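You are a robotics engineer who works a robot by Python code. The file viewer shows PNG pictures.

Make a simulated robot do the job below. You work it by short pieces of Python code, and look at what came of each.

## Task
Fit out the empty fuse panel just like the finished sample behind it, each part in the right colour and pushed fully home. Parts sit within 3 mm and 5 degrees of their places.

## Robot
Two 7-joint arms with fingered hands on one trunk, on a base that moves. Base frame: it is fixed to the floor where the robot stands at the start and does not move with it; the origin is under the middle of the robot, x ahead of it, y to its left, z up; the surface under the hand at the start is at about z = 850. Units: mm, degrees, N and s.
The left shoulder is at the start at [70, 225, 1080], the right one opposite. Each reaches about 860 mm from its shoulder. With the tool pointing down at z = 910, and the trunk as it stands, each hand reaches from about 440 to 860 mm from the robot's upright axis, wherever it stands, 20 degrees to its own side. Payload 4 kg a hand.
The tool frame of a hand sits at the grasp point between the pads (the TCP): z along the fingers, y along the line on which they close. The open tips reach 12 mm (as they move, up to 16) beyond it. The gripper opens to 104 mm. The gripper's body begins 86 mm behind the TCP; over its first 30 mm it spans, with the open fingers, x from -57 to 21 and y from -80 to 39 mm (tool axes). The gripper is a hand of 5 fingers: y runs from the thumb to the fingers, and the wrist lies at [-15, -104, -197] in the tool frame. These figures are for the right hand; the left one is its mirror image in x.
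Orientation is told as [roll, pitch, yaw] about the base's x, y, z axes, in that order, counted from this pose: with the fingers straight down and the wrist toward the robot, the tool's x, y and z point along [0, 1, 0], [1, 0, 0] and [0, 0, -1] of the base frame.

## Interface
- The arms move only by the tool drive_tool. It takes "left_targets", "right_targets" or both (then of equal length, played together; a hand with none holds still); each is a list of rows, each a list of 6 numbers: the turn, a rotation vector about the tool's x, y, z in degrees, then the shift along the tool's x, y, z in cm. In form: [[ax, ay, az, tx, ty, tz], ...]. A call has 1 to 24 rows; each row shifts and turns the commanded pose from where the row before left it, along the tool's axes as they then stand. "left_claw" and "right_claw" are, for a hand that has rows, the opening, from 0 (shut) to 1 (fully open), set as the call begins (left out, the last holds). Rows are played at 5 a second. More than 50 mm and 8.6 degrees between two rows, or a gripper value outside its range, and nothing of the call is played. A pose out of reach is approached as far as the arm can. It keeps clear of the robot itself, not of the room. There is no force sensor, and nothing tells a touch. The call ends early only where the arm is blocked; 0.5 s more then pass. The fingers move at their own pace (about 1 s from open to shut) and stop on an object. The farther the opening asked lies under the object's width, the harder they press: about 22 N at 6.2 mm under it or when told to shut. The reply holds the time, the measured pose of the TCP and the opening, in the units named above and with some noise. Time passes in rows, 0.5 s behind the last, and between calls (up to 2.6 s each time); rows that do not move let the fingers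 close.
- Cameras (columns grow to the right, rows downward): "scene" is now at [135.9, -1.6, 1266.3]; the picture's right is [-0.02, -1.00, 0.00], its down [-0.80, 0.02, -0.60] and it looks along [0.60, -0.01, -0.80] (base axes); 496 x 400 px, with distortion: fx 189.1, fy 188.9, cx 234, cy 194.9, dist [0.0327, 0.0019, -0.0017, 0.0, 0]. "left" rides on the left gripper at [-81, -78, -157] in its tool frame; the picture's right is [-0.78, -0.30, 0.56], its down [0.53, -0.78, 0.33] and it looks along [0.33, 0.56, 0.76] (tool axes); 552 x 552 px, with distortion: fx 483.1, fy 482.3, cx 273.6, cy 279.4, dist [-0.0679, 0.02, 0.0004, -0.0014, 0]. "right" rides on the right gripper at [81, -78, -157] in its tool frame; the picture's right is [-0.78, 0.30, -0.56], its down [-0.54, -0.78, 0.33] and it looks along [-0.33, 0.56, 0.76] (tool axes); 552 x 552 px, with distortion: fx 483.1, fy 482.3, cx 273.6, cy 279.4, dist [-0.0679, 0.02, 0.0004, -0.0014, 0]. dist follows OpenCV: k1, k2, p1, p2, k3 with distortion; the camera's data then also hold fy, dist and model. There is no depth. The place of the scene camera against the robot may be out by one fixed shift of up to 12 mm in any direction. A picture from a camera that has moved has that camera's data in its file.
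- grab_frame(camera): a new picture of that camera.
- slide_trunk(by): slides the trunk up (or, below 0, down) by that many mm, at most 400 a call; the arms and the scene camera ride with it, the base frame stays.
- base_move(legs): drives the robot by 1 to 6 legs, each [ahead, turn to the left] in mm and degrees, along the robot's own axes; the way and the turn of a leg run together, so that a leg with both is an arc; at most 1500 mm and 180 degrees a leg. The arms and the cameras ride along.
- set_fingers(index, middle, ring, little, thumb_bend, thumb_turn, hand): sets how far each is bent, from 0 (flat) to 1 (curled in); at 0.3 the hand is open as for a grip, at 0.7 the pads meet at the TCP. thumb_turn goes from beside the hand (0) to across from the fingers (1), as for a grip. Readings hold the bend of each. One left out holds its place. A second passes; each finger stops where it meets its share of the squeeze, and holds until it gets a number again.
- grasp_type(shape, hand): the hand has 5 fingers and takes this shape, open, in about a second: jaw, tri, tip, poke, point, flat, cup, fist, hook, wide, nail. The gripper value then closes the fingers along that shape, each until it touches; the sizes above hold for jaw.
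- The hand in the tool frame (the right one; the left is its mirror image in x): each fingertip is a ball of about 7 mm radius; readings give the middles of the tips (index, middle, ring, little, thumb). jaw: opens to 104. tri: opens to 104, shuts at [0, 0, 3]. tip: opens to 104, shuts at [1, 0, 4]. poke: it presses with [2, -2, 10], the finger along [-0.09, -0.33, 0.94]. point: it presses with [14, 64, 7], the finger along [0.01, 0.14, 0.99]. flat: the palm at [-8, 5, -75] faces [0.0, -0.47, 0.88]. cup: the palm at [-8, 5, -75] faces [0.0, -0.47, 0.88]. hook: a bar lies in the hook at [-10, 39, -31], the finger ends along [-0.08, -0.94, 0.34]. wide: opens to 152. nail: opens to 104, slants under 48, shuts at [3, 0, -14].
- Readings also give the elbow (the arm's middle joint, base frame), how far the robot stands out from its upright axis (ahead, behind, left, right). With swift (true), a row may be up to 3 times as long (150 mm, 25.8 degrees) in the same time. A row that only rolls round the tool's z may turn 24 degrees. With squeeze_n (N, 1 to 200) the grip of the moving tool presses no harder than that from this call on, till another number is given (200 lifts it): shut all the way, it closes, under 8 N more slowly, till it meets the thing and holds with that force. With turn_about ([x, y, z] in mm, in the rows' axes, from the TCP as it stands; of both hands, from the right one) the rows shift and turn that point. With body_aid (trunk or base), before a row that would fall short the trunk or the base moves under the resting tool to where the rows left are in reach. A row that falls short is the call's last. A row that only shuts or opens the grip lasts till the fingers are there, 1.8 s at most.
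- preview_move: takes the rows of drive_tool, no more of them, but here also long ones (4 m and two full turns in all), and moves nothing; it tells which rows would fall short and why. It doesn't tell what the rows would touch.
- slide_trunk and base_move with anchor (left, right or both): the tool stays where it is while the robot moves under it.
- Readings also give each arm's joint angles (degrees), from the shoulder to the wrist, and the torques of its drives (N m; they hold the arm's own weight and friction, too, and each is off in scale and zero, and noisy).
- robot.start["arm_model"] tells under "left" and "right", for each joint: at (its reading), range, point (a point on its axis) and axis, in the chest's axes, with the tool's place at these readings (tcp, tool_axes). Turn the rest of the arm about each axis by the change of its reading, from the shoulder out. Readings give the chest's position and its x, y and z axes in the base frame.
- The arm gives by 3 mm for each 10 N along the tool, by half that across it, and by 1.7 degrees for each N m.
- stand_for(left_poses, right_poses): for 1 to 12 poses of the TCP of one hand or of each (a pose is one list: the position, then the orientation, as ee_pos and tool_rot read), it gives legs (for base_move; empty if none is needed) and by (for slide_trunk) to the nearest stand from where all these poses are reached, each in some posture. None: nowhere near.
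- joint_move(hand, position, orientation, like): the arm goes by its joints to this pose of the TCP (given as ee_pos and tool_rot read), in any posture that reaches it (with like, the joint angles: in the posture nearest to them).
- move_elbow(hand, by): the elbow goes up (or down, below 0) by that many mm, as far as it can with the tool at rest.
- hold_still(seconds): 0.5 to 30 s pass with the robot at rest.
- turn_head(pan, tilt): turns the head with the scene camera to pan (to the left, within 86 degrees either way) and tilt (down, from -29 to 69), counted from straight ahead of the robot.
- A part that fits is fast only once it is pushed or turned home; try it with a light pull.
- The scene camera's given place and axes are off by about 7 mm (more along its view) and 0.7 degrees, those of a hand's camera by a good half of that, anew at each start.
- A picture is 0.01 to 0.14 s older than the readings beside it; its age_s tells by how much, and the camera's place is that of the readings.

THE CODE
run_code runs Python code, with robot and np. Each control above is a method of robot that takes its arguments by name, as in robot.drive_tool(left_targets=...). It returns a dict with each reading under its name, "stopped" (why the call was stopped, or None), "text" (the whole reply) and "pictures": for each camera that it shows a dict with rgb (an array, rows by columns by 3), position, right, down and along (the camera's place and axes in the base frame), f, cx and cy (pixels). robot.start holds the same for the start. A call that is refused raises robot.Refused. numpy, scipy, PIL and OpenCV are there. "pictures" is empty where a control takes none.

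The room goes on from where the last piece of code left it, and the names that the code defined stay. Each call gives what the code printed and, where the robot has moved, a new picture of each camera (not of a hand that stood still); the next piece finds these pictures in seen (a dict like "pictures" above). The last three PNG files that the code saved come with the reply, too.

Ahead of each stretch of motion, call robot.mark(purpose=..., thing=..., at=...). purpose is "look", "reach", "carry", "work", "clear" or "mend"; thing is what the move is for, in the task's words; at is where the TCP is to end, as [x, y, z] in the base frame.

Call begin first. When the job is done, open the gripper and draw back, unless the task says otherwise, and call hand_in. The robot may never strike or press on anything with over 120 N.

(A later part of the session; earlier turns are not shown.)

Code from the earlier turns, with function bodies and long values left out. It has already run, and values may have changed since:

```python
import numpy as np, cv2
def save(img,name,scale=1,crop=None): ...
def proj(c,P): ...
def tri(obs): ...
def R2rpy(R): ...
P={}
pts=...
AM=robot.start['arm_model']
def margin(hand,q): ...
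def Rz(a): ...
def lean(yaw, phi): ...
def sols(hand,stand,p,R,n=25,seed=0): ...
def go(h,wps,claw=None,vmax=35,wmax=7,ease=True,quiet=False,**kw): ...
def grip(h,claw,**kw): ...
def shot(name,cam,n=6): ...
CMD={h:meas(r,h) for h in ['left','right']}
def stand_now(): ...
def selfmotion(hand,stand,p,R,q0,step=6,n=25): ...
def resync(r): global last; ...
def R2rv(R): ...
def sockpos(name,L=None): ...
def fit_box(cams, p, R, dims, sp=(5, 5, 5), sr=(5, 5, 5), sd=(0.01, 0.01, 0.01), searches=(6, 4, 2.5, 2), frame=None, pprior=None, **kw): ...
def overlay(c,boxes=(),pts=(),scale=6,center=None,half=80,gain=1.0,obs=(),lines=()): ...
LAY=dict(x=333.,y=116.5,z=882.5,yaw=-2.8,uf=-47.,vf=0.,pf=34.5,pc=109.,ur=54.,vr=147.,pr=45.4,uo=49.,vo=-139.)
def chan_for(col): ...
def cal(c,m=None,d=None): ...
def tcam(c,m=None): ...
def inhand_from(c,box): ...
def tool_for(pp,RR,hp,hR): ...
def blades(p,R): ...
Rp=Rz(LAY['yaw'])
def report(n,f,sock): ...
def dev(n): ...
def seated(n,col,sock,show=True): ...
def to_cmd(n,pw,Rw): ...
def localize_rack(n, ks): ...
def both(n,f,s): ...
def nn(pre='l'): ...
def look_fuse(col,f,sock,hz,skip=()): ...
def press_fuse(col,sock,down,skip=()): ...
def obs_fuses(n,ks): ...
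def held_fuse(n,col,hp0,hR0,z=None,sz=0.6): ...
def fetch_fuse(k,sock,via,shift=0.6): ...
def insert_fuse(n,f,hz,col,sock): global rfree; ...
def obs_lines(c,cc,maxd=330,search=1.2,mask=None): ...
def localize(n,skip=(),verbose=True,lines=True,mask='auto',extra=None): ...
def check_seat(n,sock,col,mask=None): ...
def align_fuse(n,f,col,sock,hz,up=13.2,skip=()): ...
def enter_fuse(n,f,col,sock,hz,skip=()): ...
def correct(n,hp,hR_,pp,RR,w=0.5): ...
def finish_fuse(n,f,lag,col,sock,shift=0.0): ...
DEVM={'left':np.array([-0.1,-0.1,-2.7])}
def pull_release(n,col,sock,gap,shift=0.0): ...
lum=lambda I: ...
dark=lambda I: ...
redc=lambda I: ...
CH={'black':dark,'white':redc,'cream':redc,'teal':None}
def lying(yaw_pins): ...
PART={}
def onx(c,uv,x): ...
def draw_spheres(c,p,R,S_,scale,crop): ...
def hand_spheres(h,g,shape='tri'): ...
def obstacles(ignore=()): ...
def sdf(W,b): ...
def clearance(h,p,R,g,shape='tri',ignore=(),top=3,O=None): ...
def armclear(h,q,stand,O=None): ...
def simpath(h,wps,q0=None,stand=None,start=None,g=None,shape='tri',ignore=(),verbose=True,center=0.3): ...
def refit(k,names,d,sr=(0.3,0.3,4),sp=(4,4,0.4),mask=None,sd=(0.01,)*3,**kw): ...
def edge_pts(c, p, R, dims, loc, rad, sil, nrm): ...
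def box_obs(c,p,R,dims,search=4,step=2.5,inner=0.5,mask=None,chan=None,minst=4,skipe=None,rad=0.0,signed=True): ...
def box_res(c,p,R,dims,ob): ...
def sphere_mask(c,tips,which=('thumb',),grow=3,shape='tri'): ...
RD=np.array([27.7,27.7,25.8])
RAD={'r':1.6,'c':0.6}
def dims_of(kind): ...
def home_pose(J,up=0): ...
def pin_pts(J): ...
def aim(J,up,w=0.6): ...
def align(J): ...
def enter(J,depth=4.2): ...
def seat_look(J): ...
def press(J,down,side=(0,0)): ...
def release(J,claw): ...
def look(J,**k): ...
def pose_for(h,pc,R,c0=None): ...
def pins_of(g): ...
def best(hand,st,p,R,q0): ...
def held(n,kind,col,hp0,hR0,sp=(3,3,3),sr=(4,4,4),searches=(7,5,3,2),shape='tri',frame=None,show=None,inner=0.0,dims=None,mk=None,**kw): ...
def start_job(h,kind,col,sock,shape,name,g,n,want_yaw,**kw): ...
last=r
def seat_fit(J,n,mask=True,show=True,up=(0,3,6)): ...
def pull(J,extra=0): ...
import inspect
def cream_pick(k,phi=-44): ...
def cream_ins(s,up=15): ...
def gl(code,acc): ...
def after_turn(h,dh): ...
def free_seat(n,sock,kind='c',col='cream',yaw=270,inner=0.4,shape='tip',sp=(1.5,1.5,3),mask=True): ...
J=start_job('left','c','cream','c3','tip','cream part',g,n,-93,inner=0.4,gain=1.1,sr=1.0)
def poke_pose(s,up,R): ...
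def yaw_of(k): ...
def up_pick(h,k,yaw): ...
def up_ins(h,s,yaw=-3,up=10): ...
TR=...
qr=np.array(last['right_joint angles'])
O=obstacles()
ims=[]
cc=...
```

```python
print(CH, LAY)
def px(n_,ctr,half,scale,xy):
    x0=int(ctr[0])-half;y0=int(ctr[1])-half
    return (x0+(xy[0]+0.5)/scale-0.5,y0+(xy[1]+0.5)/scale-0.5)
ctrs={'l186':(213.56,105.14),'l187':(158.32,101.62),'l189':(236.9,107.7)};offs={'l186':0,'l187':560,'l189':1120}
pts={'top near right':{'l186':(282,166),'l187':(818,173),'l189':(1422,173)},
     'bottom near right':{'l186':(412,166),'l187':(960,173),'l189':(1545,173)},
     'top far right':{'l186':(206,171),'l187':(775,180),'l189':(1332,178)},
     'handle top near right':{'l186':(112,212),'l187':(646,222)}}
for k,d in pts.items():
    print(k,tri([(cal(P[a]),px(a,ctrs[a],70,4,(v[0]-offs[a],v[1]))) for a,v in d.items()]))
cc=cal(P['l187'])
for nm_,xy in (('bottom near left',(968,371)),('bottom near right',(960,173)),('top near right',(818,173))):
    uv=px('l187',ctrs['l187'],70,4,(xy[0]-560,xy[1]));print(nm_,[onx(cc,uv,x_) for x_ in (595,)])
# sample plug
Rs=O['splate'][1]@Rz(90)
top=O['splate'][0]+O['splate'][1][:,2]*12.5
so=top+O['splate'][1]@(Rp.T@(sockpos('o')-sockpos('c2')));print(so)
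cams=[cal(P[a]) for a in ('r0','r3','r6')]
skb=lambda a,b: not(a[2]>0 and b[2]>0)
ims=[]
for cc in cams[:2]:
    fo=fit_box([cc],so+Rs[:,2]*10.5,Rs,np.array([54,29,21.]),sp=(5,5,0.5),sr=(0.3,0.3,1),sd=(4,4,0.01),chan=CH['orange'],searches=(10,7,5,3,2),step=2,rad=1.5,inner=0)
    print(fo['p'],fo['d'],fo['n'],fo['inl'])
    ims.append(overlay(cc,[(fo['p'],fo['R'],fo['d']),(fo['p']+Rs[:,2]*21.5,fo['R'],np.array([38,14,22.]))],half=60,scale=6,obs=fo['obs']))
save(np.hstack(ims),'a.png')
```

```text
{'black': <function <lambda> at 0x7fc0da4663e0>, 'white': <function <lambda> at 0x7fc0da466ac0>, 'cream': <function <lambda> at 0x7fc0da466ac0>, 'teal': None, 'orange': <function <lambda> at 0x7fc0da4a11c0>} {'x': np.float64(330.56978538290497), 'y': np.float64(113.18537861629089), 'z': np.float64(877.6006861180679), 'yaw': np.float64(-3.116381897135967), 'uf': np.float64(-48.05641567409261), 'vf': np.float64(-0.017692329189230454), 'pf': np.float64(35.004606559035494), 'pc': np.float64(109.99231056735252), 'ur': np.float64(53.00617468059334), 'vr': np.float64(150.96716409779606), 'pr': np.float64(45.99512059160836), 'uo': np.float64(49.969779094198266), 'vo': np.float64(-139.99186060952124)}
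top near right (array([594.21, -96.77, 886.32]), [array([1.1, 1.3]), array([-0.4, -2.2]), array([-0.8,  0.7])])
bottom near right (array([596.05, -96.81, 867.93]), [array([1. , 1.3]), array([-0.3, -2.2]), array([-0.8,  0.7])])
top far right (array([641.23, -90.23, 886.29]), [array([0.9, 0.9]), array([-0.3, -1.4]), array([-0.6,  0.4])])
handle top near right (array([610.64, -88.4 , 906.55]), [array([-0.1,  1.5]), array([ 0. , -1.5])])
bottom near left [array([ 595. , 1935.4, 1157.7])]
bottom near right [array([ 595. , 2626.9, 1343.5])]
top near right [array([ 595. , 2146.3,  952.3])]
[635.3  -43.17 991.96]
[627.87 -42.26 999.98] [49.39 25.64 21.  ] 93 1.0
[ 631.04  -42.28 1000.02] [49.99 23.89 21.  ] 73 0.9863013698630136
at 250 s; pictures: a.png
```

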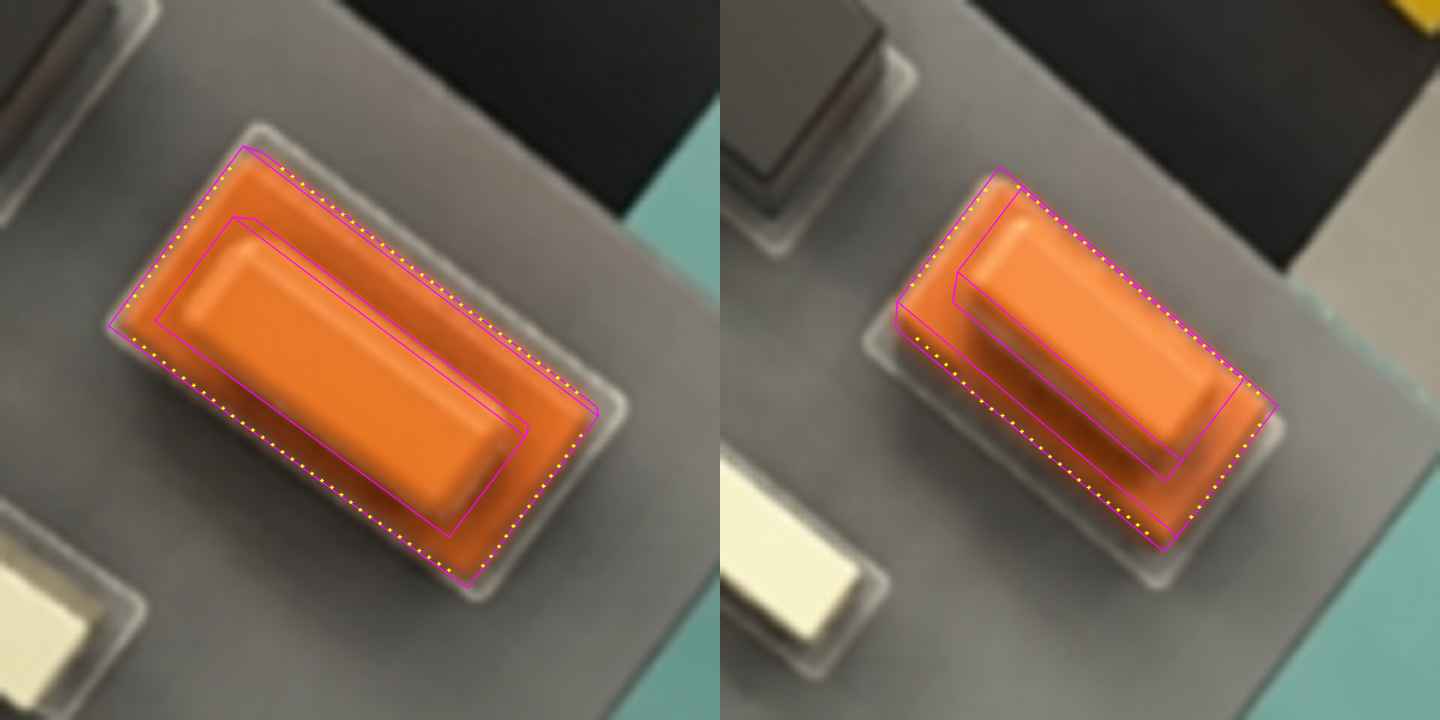

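```python
OD=np.array([50,26,20.]);OH=np.array([34,12,20.]);RAD['o']=1.5
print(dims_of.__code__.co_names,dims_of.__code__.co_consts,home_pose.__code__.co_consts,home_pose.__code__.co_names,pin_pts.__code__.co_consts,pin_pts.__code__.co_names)
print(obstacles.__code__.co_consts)
S=hand_spheres('left',0.6,'tip')
for s_ in S: print(np.round(s_[0],1) if hasattr(s_[0],'__len__') else s_[0],*s_[1:])
po=np.array([618,-80.4,877.])
for ph in (-45,-50,-55,-60):
    for gq in (0.6,):
        print(ph,clearance('left',*pose_for('left',po,lean(8,ph)),gq,'tip',top=5))
print(AM['left']['point'][0:4] if 'point' in AM['left'] else AM['left'].keys())
```

```text
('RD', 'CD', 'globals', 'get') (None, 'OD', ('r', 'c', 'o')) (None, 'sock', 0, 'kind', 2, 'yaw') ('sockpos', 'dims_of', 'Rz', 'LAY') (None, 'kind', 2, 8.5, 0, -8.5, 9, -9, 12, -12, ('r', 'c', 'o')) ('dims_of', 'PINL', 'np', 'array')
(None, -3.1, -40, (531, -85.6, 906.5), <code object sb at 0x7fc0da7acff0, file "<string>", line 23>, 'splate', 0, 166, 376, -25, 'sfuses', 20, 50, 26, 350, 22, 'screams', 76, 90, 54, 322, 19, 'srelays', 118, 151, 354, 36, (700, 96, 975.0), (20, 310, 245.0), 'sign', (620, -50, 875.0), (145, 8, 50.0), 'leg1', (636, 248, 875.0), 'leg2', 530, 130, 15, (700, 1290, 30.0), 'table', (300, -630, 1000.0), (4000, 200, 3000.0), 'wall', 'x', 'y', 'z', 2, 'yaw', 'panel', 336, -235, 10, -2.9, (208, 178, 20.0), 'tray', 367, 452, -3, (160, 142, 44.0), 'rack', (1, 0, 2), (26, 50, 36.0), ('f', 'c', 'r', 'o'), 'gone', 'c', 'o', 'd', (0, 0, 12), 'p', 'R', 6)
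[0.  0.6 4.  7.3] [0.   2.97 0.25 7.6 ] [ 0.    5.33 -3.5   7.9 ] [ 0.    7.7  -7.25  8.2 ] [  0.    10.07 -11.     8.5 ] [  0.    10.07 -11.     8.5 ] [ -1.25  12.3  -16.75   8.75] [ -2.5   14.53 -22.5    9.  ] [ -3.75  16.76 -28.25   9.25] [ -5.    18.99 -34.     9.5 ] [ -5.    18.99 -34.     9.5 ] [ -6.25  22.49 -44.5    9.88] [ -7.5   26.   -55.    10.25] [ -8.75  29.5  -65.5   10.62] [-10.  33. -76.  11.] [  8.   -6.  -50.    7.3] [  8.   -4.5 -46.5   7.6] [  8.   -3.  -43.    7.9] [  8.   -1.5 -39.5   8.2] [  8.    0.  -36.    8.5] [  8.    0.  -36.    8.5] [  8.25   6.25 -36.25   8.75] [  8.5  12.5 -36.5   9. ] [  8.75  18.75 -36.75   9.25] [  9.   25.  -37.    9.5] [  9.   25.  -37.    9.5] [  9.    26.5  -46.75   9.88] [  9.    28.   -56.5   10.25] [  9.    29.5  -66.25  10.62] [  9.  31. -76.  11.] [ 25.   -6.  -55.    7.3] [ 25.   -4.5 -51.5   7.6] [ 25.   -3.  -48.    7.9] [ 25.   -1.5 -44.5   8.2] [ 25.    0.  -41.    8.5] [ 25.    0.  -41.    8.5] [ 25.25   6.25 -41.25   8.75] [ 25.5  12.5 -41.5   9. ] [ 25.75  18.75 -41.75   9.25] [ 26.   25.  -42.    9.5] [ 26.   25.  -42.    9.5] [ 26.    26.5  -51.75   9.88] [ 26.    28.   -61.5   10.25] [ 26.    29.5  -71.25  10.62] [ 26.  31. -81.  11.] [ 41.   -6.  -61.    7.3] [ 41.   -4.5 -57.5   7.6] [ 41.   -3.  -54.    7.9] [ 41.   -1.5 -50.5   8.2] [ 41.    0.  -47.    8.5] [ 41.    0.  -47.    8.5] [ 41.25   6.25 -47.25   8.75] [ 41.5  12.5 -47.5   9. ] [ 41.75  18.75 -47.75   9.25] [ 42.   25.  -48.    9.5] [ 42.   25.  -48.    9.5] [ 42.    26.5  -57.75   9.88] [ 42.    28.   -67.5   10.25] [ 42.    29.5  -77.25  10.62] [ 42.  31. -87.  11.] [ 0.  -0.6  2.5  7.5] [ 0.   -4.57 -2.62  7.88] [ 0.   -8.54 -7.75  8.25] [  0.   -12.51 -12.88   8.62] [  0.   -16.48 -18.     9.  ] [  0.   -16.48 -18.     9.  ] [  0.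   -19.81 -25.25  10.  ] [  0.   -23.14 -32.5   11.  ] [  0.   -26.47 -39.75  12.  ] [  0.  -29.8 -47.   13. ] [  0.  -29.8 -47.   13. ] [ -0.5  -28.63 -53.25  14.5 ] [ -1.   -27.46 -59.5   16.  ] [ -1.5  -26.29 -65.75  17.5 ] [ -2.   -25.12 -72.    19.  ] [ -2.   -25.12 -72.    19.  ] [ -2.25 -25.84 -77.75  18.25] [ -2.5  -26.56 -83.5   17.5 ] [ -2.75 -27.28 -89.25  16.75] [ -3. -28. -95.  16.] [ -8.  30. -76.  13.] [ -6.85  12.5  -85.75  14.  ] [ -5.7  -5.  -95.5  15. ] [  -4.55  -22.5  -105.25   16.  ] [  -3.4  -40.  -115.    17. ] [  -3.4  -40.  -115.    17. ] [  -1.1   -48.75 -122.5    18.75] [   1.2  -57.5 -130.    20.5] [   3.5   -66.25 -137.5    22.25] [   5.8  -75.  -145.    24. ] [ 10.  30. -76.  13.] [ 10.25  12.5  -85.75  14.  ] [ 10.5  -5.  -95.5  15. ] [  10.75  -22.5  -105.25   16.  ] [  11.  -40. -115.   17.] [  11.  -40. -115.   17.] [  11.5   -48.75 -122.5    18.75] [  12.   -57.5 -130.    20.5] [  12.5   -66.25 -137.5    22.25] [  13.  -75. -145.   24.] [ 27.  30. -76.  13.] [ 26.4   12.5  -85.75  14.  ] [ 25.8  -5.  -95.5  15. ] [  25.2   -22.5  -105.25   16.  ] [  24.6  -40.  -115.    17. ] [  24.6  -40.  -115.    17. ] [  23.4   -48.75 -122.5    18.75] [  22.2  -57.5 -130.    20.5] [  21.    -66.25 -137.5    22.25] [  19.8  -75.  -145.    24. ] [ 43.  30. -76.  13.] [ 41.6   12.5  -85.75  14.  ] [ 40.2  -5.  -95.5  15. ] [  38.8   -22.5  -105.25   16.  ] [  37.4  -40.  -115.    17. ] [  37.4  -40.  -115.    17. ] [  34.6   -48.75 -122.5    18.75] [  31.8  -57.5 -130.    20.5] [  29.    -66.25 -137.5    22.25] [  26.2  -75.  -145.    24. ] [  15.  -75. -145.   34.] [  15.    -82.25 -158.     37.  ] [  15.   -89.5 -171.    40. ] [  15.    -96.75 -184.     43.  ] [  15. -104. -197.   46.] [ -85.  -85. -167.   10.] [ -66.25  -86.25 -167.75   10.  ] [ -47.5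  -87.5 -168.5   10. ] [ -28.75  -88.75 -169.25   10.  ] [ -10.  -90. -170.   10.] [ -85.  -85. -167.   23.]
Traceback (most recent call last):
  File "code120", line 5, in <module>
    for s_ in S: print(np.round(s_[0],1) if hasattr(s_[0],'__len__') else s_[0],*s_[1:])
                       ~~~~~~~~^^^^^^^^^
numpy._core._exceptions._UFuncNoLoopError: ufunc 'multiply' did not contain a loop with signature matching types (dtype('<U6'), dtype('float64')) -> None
at 250 s; pictures: none, as the robot has not moved
```

```python
po=np.array([618,-80.4,877.])
ql=np.array([82,35,-109,51,52,-97,64.])
for ph in (-45,-50,-55,-60):
    pp,RR=pose_for('left',po,lean(8,ph))
    print(ph,clearance('left',pp,RR,0.6,'tip',top=4))
    for adv,z in ((0,1189),(0,1130),(50,1189)):
        stq=(-111.6+adv*np.cos(np.radians(-57.4)),141.4+adv*np.sin(np.radians(-57.4)),-57.4,z)
        sm=selfmotion('left',stq,pp,RR,ql)
        if sm:
            b_=max(sm,key=lambda a:margin('left',a[0]).min());print('   ',adv,z,int(margin('left',b_[0]).min()),b_[0].round(),b_[1].round(),len(sm))
        else: print('   ',adv,z,'none')
print('b3 vertical')
for ph in (0,-10,-20):
    pp,RR=pose_for('left',PART['b3']['p']+[0,0,1],lean(42.5,ph))
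    print(ph,clearance('left',pp,RR,0.4,'tip',ignore=('b3',),top=4),sols('left',stand_now(),pp,RR,n=10)[:3])
for ph in (0,-10,-20):
    pp,RR=pose_for('left',PART['b3']['p']+[0,0,1],lean(-137.5,ph))
    print(ph,clearance('left',pp,RR,0.4,'tip',ignore=('b3',),top=4),sols('left',stand_now(),pp,RR,n=10)[:3])
```

```text
-45 [(-5.9, 'splate', 'little0'), (17.0, 'table', 'index0'), (18.6, 'leg1', 'index0'), (31.3, 'srelays', 'palm0')]
    0 1189 21 [  85.   26. -125.   37.   70.  -94.   65.] [ 388.   21. 1152.] 35
    0 1130 17 [  94.   29. -129.   45.   73.  -98.   65.] [ 398.   33. 1138.] 35
    50 1189 17 [  92.   36. -129.   61.   70.  -97.   77.] [ 445.   29. 1186.] 19
-50 [(-1.8, 'splate', 'little0'), (17.0, 'table', 'index0'), (18.6, 'leg1', 'index0'), (30.6, 'w1', 'camera')]
    0 1189 20 [  81.   21. -126.   26.   70.  -95.   58.] [ 368.   -2. 1131.] 34
    0 1130 16 [  91.   25. -131.   37.   73.  -99.   59.] [ 386.   13. 1123.] 34
    50 1189 16 [  90.   33. -131.   55.   71.  -98.   73.] [ 436.   11. 1176.] 17
-55 [(2.5, 'splate', 'little0'), (17.1, 'table', 'index0'), (18.6, 'leg1', 'index0'), (20.2, 'w1', 'camera')]
    0 1189 none
    0 1130 14 [  87.   20. -133.   27.   73. -100.   52.] [ 368.   -7. 1102.] 34
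    50 1189 14 [  88.   29. -132.   49.   72. -100.   68.] [ 426.   -7. 1164.] 17
-60 [(7.8, 'splate', 'little0'), (13.3, 'table', 'camera'), (15.7, 'w1', 'camera'), (18.6, 'leg1', 'index0')]
    0 1189 none
    0 1130 none
    50 1189 13 [  85.   25. -134.   42.   72. -102.   63.] [ 414.  -23. 1148.] 17
b3 vertical
0 [(7.1, 'table', 'index0'), (23.2, 'b2', 'little0'), (51.9, 'tray', 'thumb1'), (53.2, 'splate', 'little1')] [(13, [82, 33, -99, 66, -117, 101, -46], [409, 52, 1147]), (12, [82, 33, -97, 66, -118, 102, -47], [409, 53, 1142]), (7, [74, 33, -83, 66, 50, -108, 129], [405, 59, 1110])]
-10 [(7.2, 'table', 'index0'), (33.5, 'b2', 'little0'), (55.1, 'tray', 'thumb1'), (58.7, 'splate', 'little1')] [(12, [84, 27, -103, 52, -109, 103, -58], [390, 20, 1151]), (12, [84, 27, -104, 52, -109, 103, -58], [390, 19, 1151]), (8, [80, 27, -93, 52, 62, -107, 120], [390, 24, 1132])]
-20 [(7.2, 'table', 'index0'), (43.5, 'b2', 'little0'), (57.6, 'tray', 'thumb0'), (65.1, 'splate', 'little1')] [(12, [85, 16, -119, 31, -94, 102, -73], [351, -28, 1152]), (12, [84, -11, 114, 31, 32, 87, -98], [255, -95, 1146]), (12, [84, -11, 113, 31, 32, 87, -98], [255, -96, 1146])]
0 [(7.1, 'table', 'index0'), (28.5, 'srelays', 'wrist0'), (42.2, 'splate', 'wrist0'), (45.0, 'b2', 'index1')] [(27, [59, 40, -43, 50, 92, -87, -82], [412, 118, 1064]), (23, [90, 2, 121, 50, -83, -92, -133], [318, -60, 1180]), (21, [89, 1, 118, 50, -80, -93, -132], [316, -62, 1175])]
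-10 [(7.2, 'table', 'index0'), (22.5, 'srelays', 'wrist0'), (39.3, 'b2', 'index1'), (43.1, 'splate', 'wrist0')] [(36, [51, 46, -38, 64, 91, -79, -81], [413, 160, 1047]), (26, [45, 38, -19, 64, -104, 88, 98], [390, 139, 1012]), (19, [93, -3, 120, 64, -76, -88, -147], [293, -77, 1194])]
-20 [(7.2, 'table', 'index0'), (22.2, 'srelays', 'wrist0'), (33.1, 'b2', 'index1'), (42.7, 'splate', 'wrist0')] [(46, [43, 50, -34, 75, 89, -69, -83], [411, 196, 1036]), (28, [35, 33, -5, 75, -113, 87, 94], [363, 152, 973]), (13, [89, -9, 112, 75, -60, -92, -158], [263, -94, 1174])]
at 250 s; pictures: none, as the robot has not moved
```

```python
pW,RW=up_pick('left','w2',yaw_of('w2')-90)
print(pW,clearance('left',pW,RW,0.38,'tip',ignore=('w2',),top=4))
HD=-14.
dh=HD-last['robot x, y, heading'][2]
b=np.array([*last['robot x, y, heading'][:2],0])
p2_,R2_=up_ins('left','r2',-3.1,75)
ppre,Rpre=b+Rz(-dh)@(p2_-b),Rz(-dh)@R2_;print(ppre,R2rpy(Rpre))
p_,R_=CMD['left']
wps=[(p_+[0,0,28],R_),(np.array([335,-70,965.]),lean(-88,32)),(np.array([378,-370,945.]),lean(-68,4)),(pW+[0,0,32],RW),(pW,RW),(pW+[0,0,45],RW),(np.array([360,-310,965.]),lean(-56,0)),(ppre,Rpre)]
simpath('left',wps,g=0.38,shape='tip',ignore=('w2','c3'))
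for HDq in (-10,-14,-18):
    stq=(b[0],b[1],HDq,1189)
    print(HDq,{k:best('left',stq,*v,np.array([60,40,-70,110,60,-80,60.])) for k,v in {'r2':up_ins('left','r2'),'b3pick':pose_for('left',[470,-10,867],lean(-30,-44)),'r4':pose_for('left',sockpos('r4')+[0,0,25],lean(-93,46))}.items()})
    TR['b3v']=pose_for('right',PART['b3']['p']+[0,0,1],lean(42.5,0));TR['b3s']=pose_for('right',[470,-10,867],lean(-30,0));TR['f8']=(sockpos('f8')+[0,0,25],lean(35,0))
    print('   ',{k:best('right',stq,*TR[k],qr)[0] for k in ('b3v','b3s','t','r5','b2','r6','w1','r3','f8')})
```

```text
[ 390.09 -437.71  883.4 ] [(19.7, 'table', 'index0'), (52.1, 'wall', 'index2'), (89.1, 'tray', 'thumb1'), (118.4, 't', 'thumb1')]
[ 303.47 -149.71  972.2 ] [  0.    0.  -46.5]
  err 0.0 margin 18 q [ 29.  91. -56. 109. 146. -50. -37.] elb [ 403.  368. 1184.] cam 105
  err 0.0 margin 26 q [ 38.  84. -47. 116. 118. -48.  -5.] elb [ 414.  345. 1159.] cam 107
  err 0.0 margin 30 q [ 69.  29. -63.  76.  52. -67.  33.] elb [ 390.   43. 1090.] cam 107
  err 0.0 margin 37 q [ 73.  14. -66.  51.  48. -61.  29.] elb [ 339.  -27. 1100.] cam 107
  err 0.0 margin 36 q [ 71.  13. -67.  48.  47. -57.  28.] elb [ 333.  -27. 1086.] cam 107
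  err 0.0 margin 37 q [ 74.  14. -66.  51.  49. -62.  29.] elb [ 340.  -27. 1105.] cam 107
  err 0.0 margin 33 q [ 69.  35. -65.  95.  44. -82.  54.] elb [ 407.   74. 1096.] cam 107
  err 0.0 margin 11 q [ 63.  52. -64. 133.  44. -99.  79.] elb [ 434.  171. 1098.] cam 107
  hand (19.7, 'table', 'index0') arm (77.4, 'sfuses')
-10 {'r2': (17, 107), 'b3pick': (15, 107), 'r4': (19, 82)}
    {'b3v': -66, 'b3s': 31, 't': 26, 'r5': 29, 'b2': 27, 'r6': 26, 'w1': 25, 'r3': 24, 'f8': 12}
-14 {'r2': (14, 107), 'b3pick': (19, 107), 'r4': (21, 85)}
    {'b3v': -70, 'b3s': 32, 't': 28, 'r5': 29, 'b2': 28, 'r6': 28, 'w1': 22, 'r3': 19, 'f8': 15}
-18 {'r2': (11, 107), 'b3pick': (17, 107), 'r4': (23, 88)}
    {'b3v': -83, 'b3s': 28, 't': 29, 'r5': 30, 'b2': 30, 'r6': 29, 'w1': 18, 'r3': 15, 'f8': 19}
at 250 s; pictures: none, as the robot has not moved
```

```python
qr2=np.array([70,35,-70,90,76,-90,40.])
for HDq in (-14,-20):
    stq=(b[0],b[1],HDq,1189)
    print(HDq,sols('right',stq,*TR['b3v'],n=14)[:4])
    print('   ',{k:best('right',stq,*TR[k],qr2)[0] for k in ('b3v','b3s','t','r5','b2','r6','w1','r3','f8')})
for adv in (100,150,200):
  for HDq in (-14,-20):
    stq=(b[0]+adv*np.cos(np.radians(HDq)),b[1]+adv*np.sin(np.radians(HDq)),HDq,1189)
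    print(adv,HDq,[best('right',stq,*pose_for('right',po,lean(8,ph)),np.array([58,41,-70,60,60,-31,68.]))[0] for ph in (-45,-52,-58)],
       {k:best('right',stq,*v,qr2)[0] for k,v in {'o-3':up_ins('right','o',-3,20),'o87':up_ins('right','o',87),'o-93':up_ins('right','o',-93),'f8':TR['f8'],'r6':TR['r6'],'r3':TR['r3']}.items()})
for ph in (-40,-45,-50,-55,-60):
    pp,RR=pose_for('right',po,lean(8,ph))
    print(ph,clearance('right',pp,RR,0.6,'tip',top=4,ignore=('b2','b3','w1')))
```

```text
-14 [(53, [76, 30, -85, 55, 105, -51, -42], [143, -309, 1118]), (35, [57, 21, -37, 55, -113, 72, 137], [138, -263, 1032]), (3, [91, -20, 120, 55, -69, -71, -103], [232, -78, 1184]), (2, [90, -20, 118, 55, -67, -71, -103], [232, -76, 1180])]
    {'b3v': 50, 'b3s': 27, 't': 28, 'r5': 28, 'b2': 37, 'r6': 30, 'w1': 49, 'r3': 21, 'f8': 15}
-20 [(41, [76, 18, -83, 44, 106, -54, -47], [140, -280, 1114]), (34, [63, 11, -41, 44, -112, 70, 132], [137, -245, 1053]), (2, [90, -21, 124, 44, 104, 66, 83], [207, -106, 1179]), (1, [88, -22, 118, 44, -71, -69, -96], [207, -101, 1171])]
    {'b3v': 39, 'b3s': 27, 't': 31, 'r5': 30, 'b2': 39, 'r6': 32, 'w1': 37, 'r3': 14, 'f8': 20}
100 -14 [46, 43, 41] {'o-3': 10, 'o87': 32, 'o-93': -41, 'f8': -16, 'r6': 16, 'r3': 17}
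100 -20 [33, 31, 28] {'o-3': 16, 'o87': 38, 'o-93': 0, 'f8': 4, 'r6': 22, 'r3': 11}
150 -14 [54, 52, 50] {'o-3': 2, 'o87': 22, 'o-93': -59, 'f8': -34, 'r6': 9, 'r3': 13}
150 -20 [43, 41, 39] {'o-3': 8, 'o87': 28, 'o-93': -54, 'f8': -33, 'r6': 16, 'r3': 7}
200 -14 [55, 59, 58] {'o-3': -25, 'o87': 12, 'o-93': -83, 'f8': -91, 'r6': 4, 'r3': 8}
200 -20 [50, 49, 47] {'o-3': 2, 'o87': 18, 'o-93': -78, 'f8': -45, 'r6': 10, 'r3': 1}
-40 [(15.0, 'splate', 'thumb1'), (17.0, 'table', 'index0'), (18.6, 'leg1', 'index0'), (47.6, 'sign', 'index1')]
-45 [(17.0, 'table', 'index0'), (18.5, 'splate', 'thumb1'), (18.6, 'leg1', 'index0'), (49.2, 'sign', 'index1')]
-50 [(16.1, 'table', 'little1'), (18.6, 'leg1', 'index0'), (21.9, 'splate', 'thumb1'), (50.6, 'sign', 'index1')]
-55 [(10.3, 'table', 'little1'), (18.6, 'leg1', 'index0'), (24.7, 'splate', 'thumb1'), (51.6, 'sign', 'index1')]
-60 [(4.5, 'table', 'little1'), (18.6, 'leg1', 'index0'), (27.5, 'splate', 'thumb1'), (52.2, 'sign', 'index1')]
at 250 s; pictures: none, as the robot has not moved
```

```python
via=release(J,0.54)
robot.mark(purpose='reach',thing='white relay',at=list(pW))
wps=[via,(np.array([335,-70,965.]),lean(-88,32)),(np.array([378,-370,948.]),lean(-68,4)),(pW+[0,0,34],RW)]
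r=go('left',wps[:2],ease=True) if False else go('left',wps)
n=nn();shot(n,'left');print(n)
c=P[n];cc=cal(c);g=PART['w2']
mk=sphere_mask(c,c['tips'],('thumb',),3,'tip')
f=fit_box([cc],g['p'],g['R'],RD,sp=(5,5,1.2),sr=(0.3,0.3,4),chan=CH['white'],searches=(12,8,6,4,2.5,1.5),step=2,rad=1.6,inner=0.4,minst=2.5,mask=mk)
print(f['p'],np.degrees(np.arctan2(f['R'][1,0],f['R'][0,0])),f['n'],f['inl'],f['sd'])
save(overlay(cc,[(f['p'],f['R'],RD)],half=100,scale=5,obs=f['obs']),'a.png')
```

```text
t=254.8 left pos [ 391.1 -436.1  918.6] rot [-0.1, -0.1, -64.6] dev [1.  1.6 1.2] rdev [-0.1  0.   0.2] open 56.9 q [73.3, 14.9, -67.4, 51.1, 49.1, -60.1, 29.3] elb [339.6, -24.8, 1107.5] chestz 1190.4 stopped None
l217
[ 387.02 -434.28  879.54] 27.40341179405799 174 0.9827586206896551 [0.18 0.07 0.33 0.21 0.24 0.24 0.01 0.01 0.01]
at 255 s; pictures: scene, left, a.png
```

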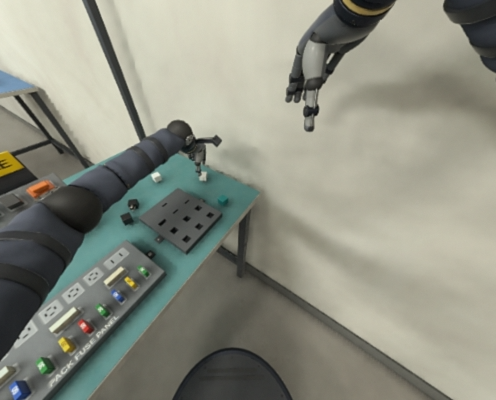

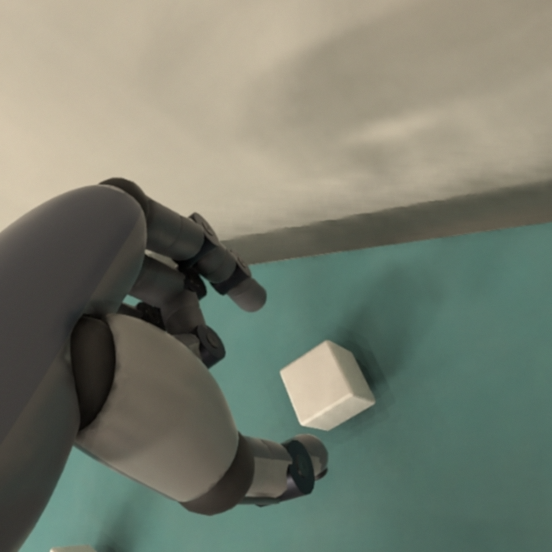

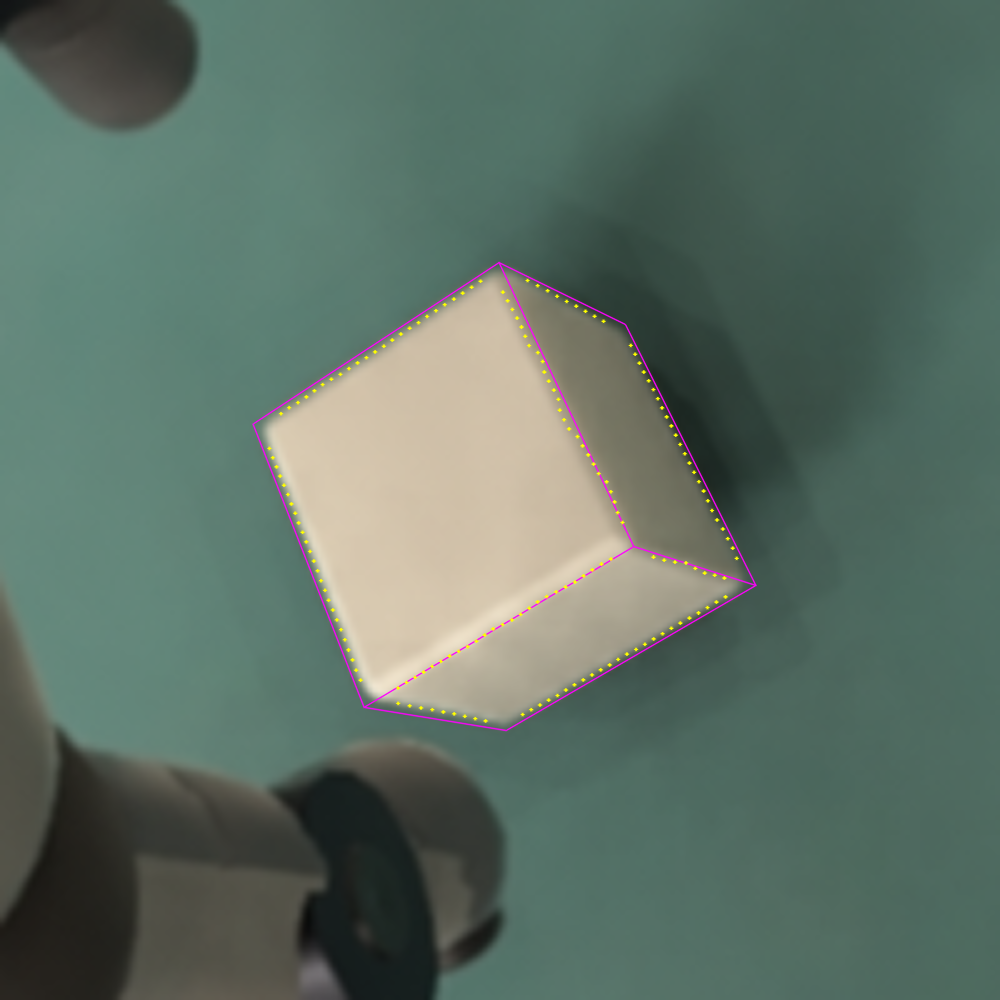

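```python
f=fit_box([cc],f['p']+np.array([1.5,-1,-2.9]),f['R'],RD,sp=(5,5,0.05),sr=(0.3,0.3,4),sd=(1,1,1),chan=CH['white'],searches=(6,4,2.5,1.5),step=2,rad=1.6,inner=0.2,minst=2.5,mask=mk)
yw=np.degrees(np.arctan2(f['R'][1,0],f['R'][0,0]));print(f['p'],yw,f['d'],f['n'],f['inl'],f['sd'])
fW=f
Rw=lean(yw-90,0)
pw,_=pose_for('left',f['p']+[0,0,2.5],Rw,np.array([0,-1.3,3.6]))
pcm,Rcm=to_cmd('l217',pw,Rw);print(pw,pcm,R2rpy(Rcm))
r=go('left',[(pcm,Rcm)],vmax=20,claw=0.39)
n=nn();shot(n,'left');print(n,r['left_fingertips'])
c=P[n];cc=cal(c)
mk=sphere_mask(c,c['tips'],('thumb',),3,'tip')
f=fit_box([cc],fW['p'],fW['R'],fW['d'],sp=(2,2,1),sr=(0.5,0.5,2),chan=CH['white'],searches=(7,5,3,2),step=2,rad=1.6,inner=0.2,minst=2.5,mask=mk)
print(f['p'],f['n'],f['inl'],f['sd']);ih=inhand_from(c,(f['p'],f['R']));print(ih)
save(overlay(cc,[(f['p'],f['R'],f['d'])],half=100,scale=5,obs=f['obs']),'a.png')
```

```text
[ 388.56 -434.83  876.64] 27.41844328123277 [28.17 28.28 25.91] 178 1.0 [0.06 0.04 0.05 0.26 0.27 0.25 0.13 0.13 0.33]
[ 389.16 -435.98  882.74] [ 388.02 -437.05  882.04] [  0.15   0.1  -62.84]
t=256.1 left pos [ 389.8 -435.9  883.2] rot [0.1, 0.0, -62.9] dev [1.8 1.1 1.2] rdev [-0.1  0.  -0.1] open 40.2 q [70.5, 13.7, -68.1, 49.2, 46.0, -57.4, 31.9] elb [330.8, -25.7, 1091.2] chestz 1190.4 stopped None
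l218 [[0.3, 26.3, 4.4], [8.5, -4.1, -47.1], [24.6, -6.4, -54.6], [36.2, -7.9, -62.0], [-0.6, -27.5, 2.8]]
[ 389.03 -434.99  876.83] 182 0.9560439560439561 [0.17 0.06 0.26 0.3  0.35 0.28 0.01 0.01 0.01]
(array([ 0.05, -1.42,  6.63]), array([[ 1.  , -0.  ,  0.02],
       [-0.  , -1.  , -0.01],
       [ 0.02,  0.01, -1.  ]]))
at 256 s; pictures: scene, left, a.png
```

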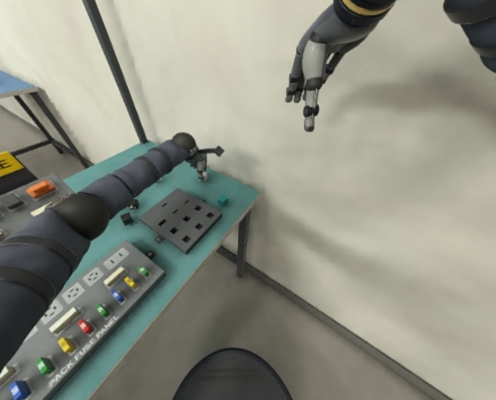

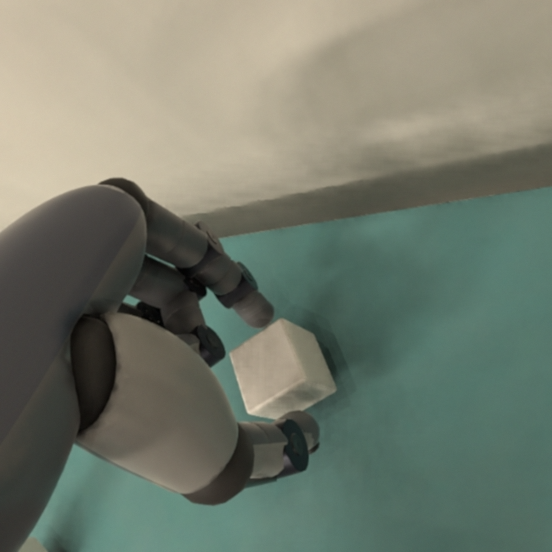

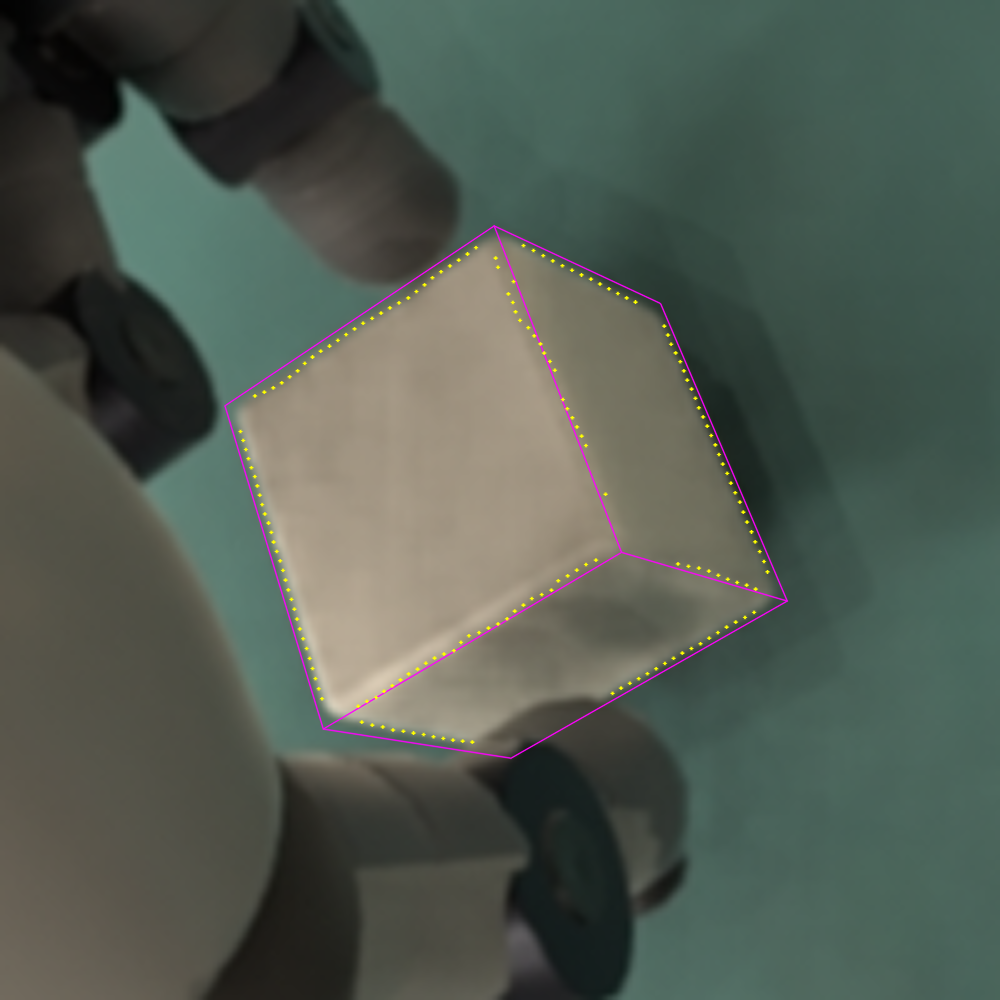

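```python
RD0=RD.copy();RDC={'black':RD0.copy(),'white':np.array([28.2,28.2,25.9])}
RD[:]=RDC['white']
r=grip('left',0.0,squeeze_n=9);print(r['left_opening'],r['left_fingertips'])
PART['w2']['gone']=True
robot.mark(purpose='carry',thing='white relay',at=list(up_ins('left','r2',-3.1,0)[0]))
p_,R_=CMD['left']
r=go('left',[(p_+[0,0,40],R_),(np.array([360,-330,962.]),lean(-56,0)),(ppre,Rpre)])
n=nn();shot(n,'left');print(n,r['left_fingertips'])
tp_=np.array(r['left_fingertips']);ym=(tp_[0,1]+tp_[4,1])/2;print(ym)
g=held(n,'r','white',np.array([0.05,ym,6.6]),ih[1],shape='tip',inner=0.2,sp=(2,0.4,2),sr=(2,2,2),minst=2.5)
save(overlay(tcam(P[n]),[(g['p'],g['R'],RD)],half=100,scale=5,obs=g['obs']),'a.png')
for fr in (0.2,0.4,0.6,0.8,1):
    st,s0=after_turn('left',dh*fr);simpath('left',[(s0[0]+[0,0,0.5],s0[1])],stand=st,start=s0,g=0.3,shape='tip')
```

```text
t=257.6 left pos [ 389.8 -435.9  883.1] rot [0.1, 0.0, -62.9] dev [1.8 1.1 1.1] rdev [-0.1  0.  -0.1] open 24.7 q [70.5, 13.7, -68.1, 49.2, 46.0, -57.4, 31.9] elb [330.8, -25.7, 1091.2] chestz 1190.4 stopped None
24.7 [[-1.0, 19.0, 4.0], [8.4, -3.2, -52.1], [25.0, -7.6, -60.3], [35.7, -7.4, -65.0], [0.0, -18.4, 3.0]]
t=260.6 left pos [ 304.7 -147.7  974.1] rot [-0.1, -0.1, -46.3] dev [1.2 2.  1.9] rdev [-0.1  0.   0.2] open 23.6 q [64.3, 53.2, -65.5, 132.9, 43.6, -97.9, 79.7] elb [436.6, 173.2, 1105.1] chestz 1187.9 stopped None
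l219 [[0.4, 17.5, 4.0], [8.0, -3.2, -57.8], [25.7, -3.9, -65.4], [37.3, -5.3, -71.0], [0.0, -18.4, 3.0]]
-0.4499999999999993
 in hand [-0.11 -0.58  6.15] [ 0.8  -0.09  0.46] n 152 inl 0.95 sd [0.16 0.15 0.3  0.49 0.47 0.34] 
  err 0.0 margin 12 q [ 65.  53. -66. 132.  44. -98.  79.] elb [ 423.  254. 1104.] cam 107
  hand (84.2, 'panel', 'index0') arm (129.7, 'r1')
  err 0.0 margin 12 q [ 65.  53. -66. 132.  44. -98.  79.] elb [ 400.  334. 1104.] cam 107
  hand (76.9, 'c3', 'index0') arm (137.4, 'r1')
  err 0.0 margin 12 q [ 65.  53. -66. 132.  44. -98.  79.] elb [ 365.  409. 1104.] cam 107
  hand (83.8, 'panel', 'index0') arm (136.1, 'rack')
  err 0.0 margin 12 q [ 65.  53. -66. 132.  44. -98.  79.] elb [ 319.  477. 1104.] cam 107
  hand (83.8, 'panel', 'index0') arm (136.1, 'rack')
  err 0.0 margin 12 q [ 65.  53. -66. 132.  44. -98.  79.] elb [ 263.  539. 1104.] cam 107
  hand (65.3, 'r1', 'index0') arm (138.2, 'rack')
at 261 s; pictures: scene, left, a.png
```

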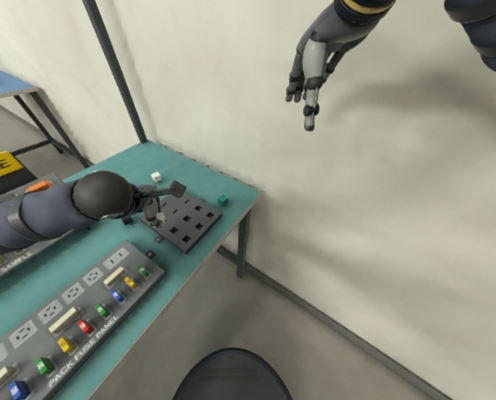

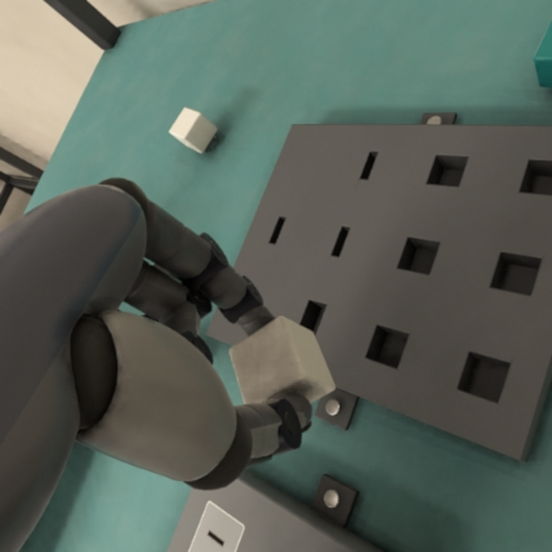

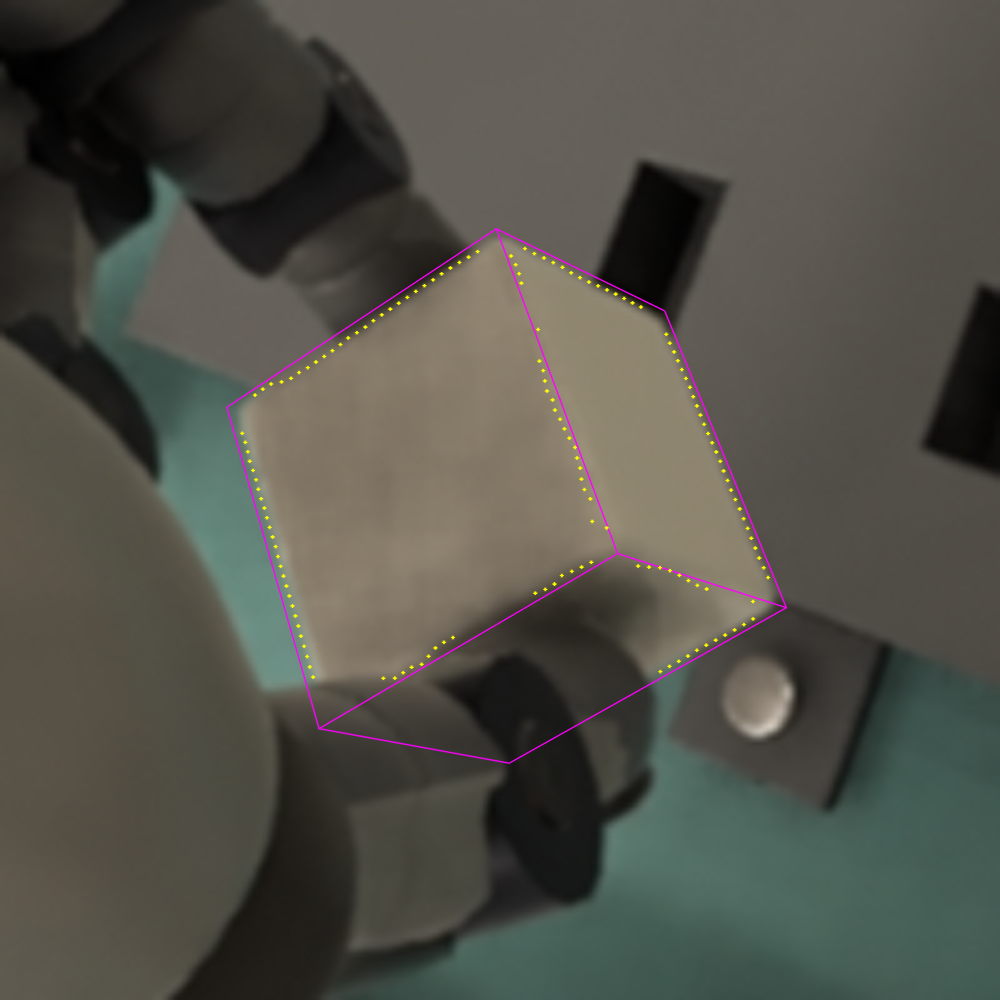

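```python
J=start_job('left','r','white','r2','tip','white relay',g,n,-3,inner=0.15,gain=1.2,sr=1.0)
r=robot.base_move(legs=[[0,float(dh)]]);resync(r);print(r['stopped'],r['robot x, y, heading'],CMD['left'][0])
DEVM['left']=np.array([-0.3,0.6,0.5])
a=aim(J,20,0);print(a[0],R2rpy(a[1]))
r=go('left',[a],vmax=25)
look(J)
```

```text
None [-107.6, 141.3, -14.2] [389.5 215.7 973.7]
[390.08 214.5  916.2 ] [ 1.05  0.08 -3.07]
t=264.3 left pos [390.1 213.3 914.4] rot [0.8, -0.2, -3.1] dev [ 0.  -1.2 -1.8] rdev [-0.3 -0.3 -0. ] open 23.6 q [57.6, 52.5, -70.2, 130.6, 33.9, -93.2, 80.9] elb [256.6, 538.1, 1080.2] chestz 1187.9 stopped None
l220 sock 1 slots 9 rms 0.15 lines 143 0.12 corr [-0.09  0.23  0.48 -0.03 -0.04  0.11]
 tool [390.25 213.22 915.04] dev [ 0.16 -1.28 -1.16]
 in hand [-0.24 -0.46  6.07] [ 0.38 -0.07  0.11] n 125 inl 0.9 sd [0.04 0.07 0.29 0.64 0.56 0.26] 
 body [ 0.71 -2.   18.41] rot [-0.28  0.18 -0.21] tips [ 0.64 -2.13] err 2.16 tipz 6.71
at 264 s; pictures: scene, right, left, a.png
```

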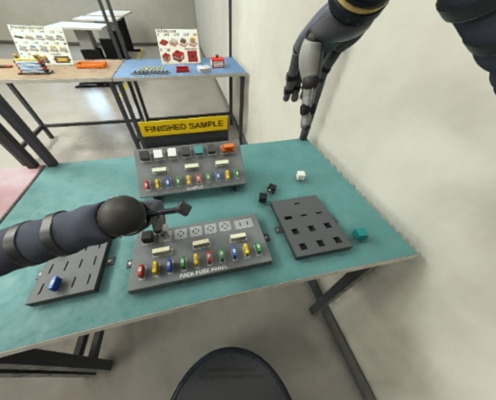

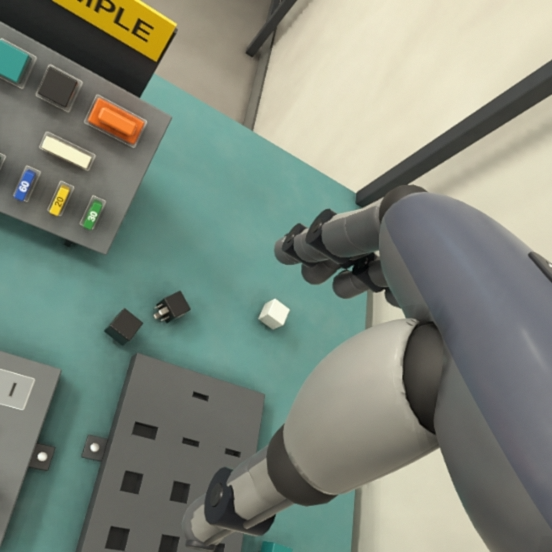

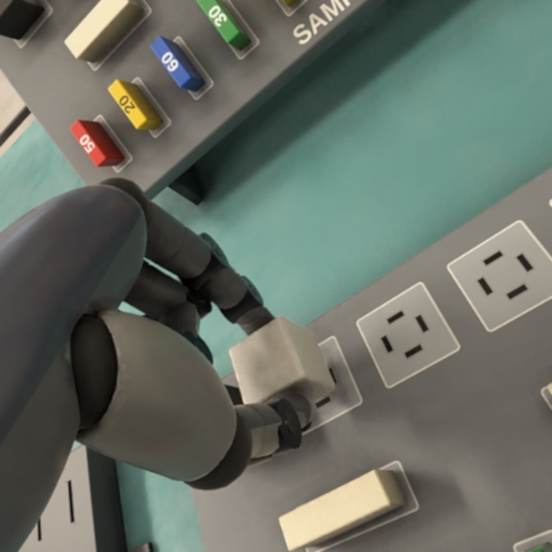

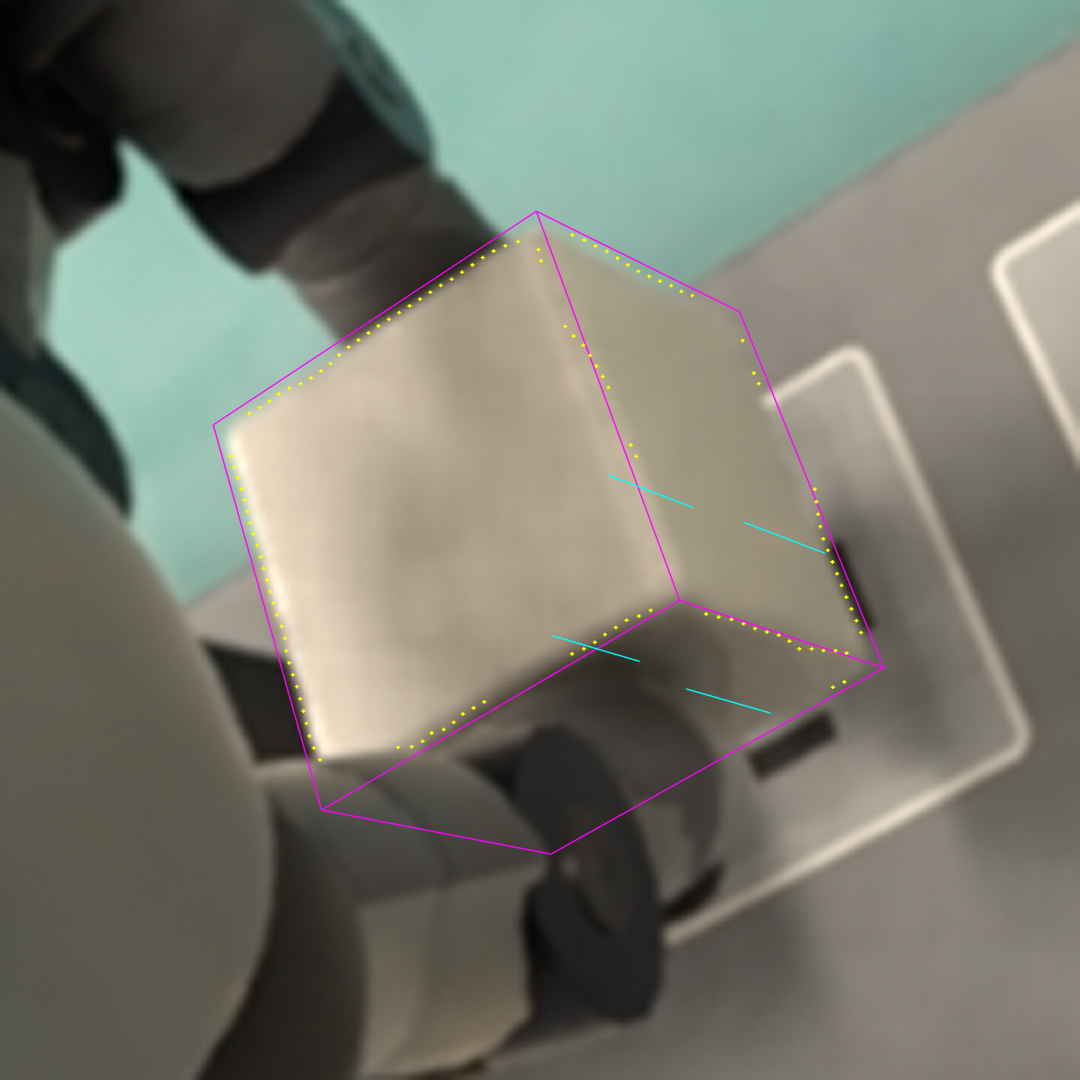

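```python
shot('r9','right')
J['sr']=0.5
DEVM['left']=np.array([0.0,-0.8,-0.6])
robot.mark(purpose='work',thing='white relay',at=list(tool_for(*home_pose(J),J['hp'],J['hR'])[0]))
align(J)
if J['err']<0.6: enter(J)
```

```text
l221 sock 1 slots 8 rms 0.14 lines 133 0.12 corr [ 0.06 -0.18 -0.03 -0.02 -0.04  0.07]
 tool [389.45 215.5  908.9 ] dev [-0.07 -0.81 -1.67]
 in hand [-0.16 -0.4   6.16] [ 0.04  0.01 -0.09] n 142 inl 0.94 sd [0.04 0.05 0.26 0.39 0.39 0.22] 
 body [-0.14  0.38 12.18] rot [ 0.31  0.13 -0.06] tips [-0.2   0.51] err 0.51 tipz 0.48
 F [-0.76  0.12  3.99]
l222 sock 1 slots 8 rms 0.14 lines 135 0.13 corr [ 0.54  1.35 -0.12  0.01 -0.05  0.07]
 tool [389.73 215.06 906.14] dev [ 0.12 -0.9   0.68]
 in hand [-0.31 -0.46  5.7 ] [ 0.3  -0.1  -0.13] n 145 inl 0.97 sd [0.04 0.05 0.26 0.4  0.39 0.22] 
 body [ 0.1  -0.21  9.88] rot [0.14 0.4  0.05] tips [-0.07 -0.16] err 0.17 tipz -1.82
 lag 2.35
at 266 s; pictures: scene, left, a.png
```

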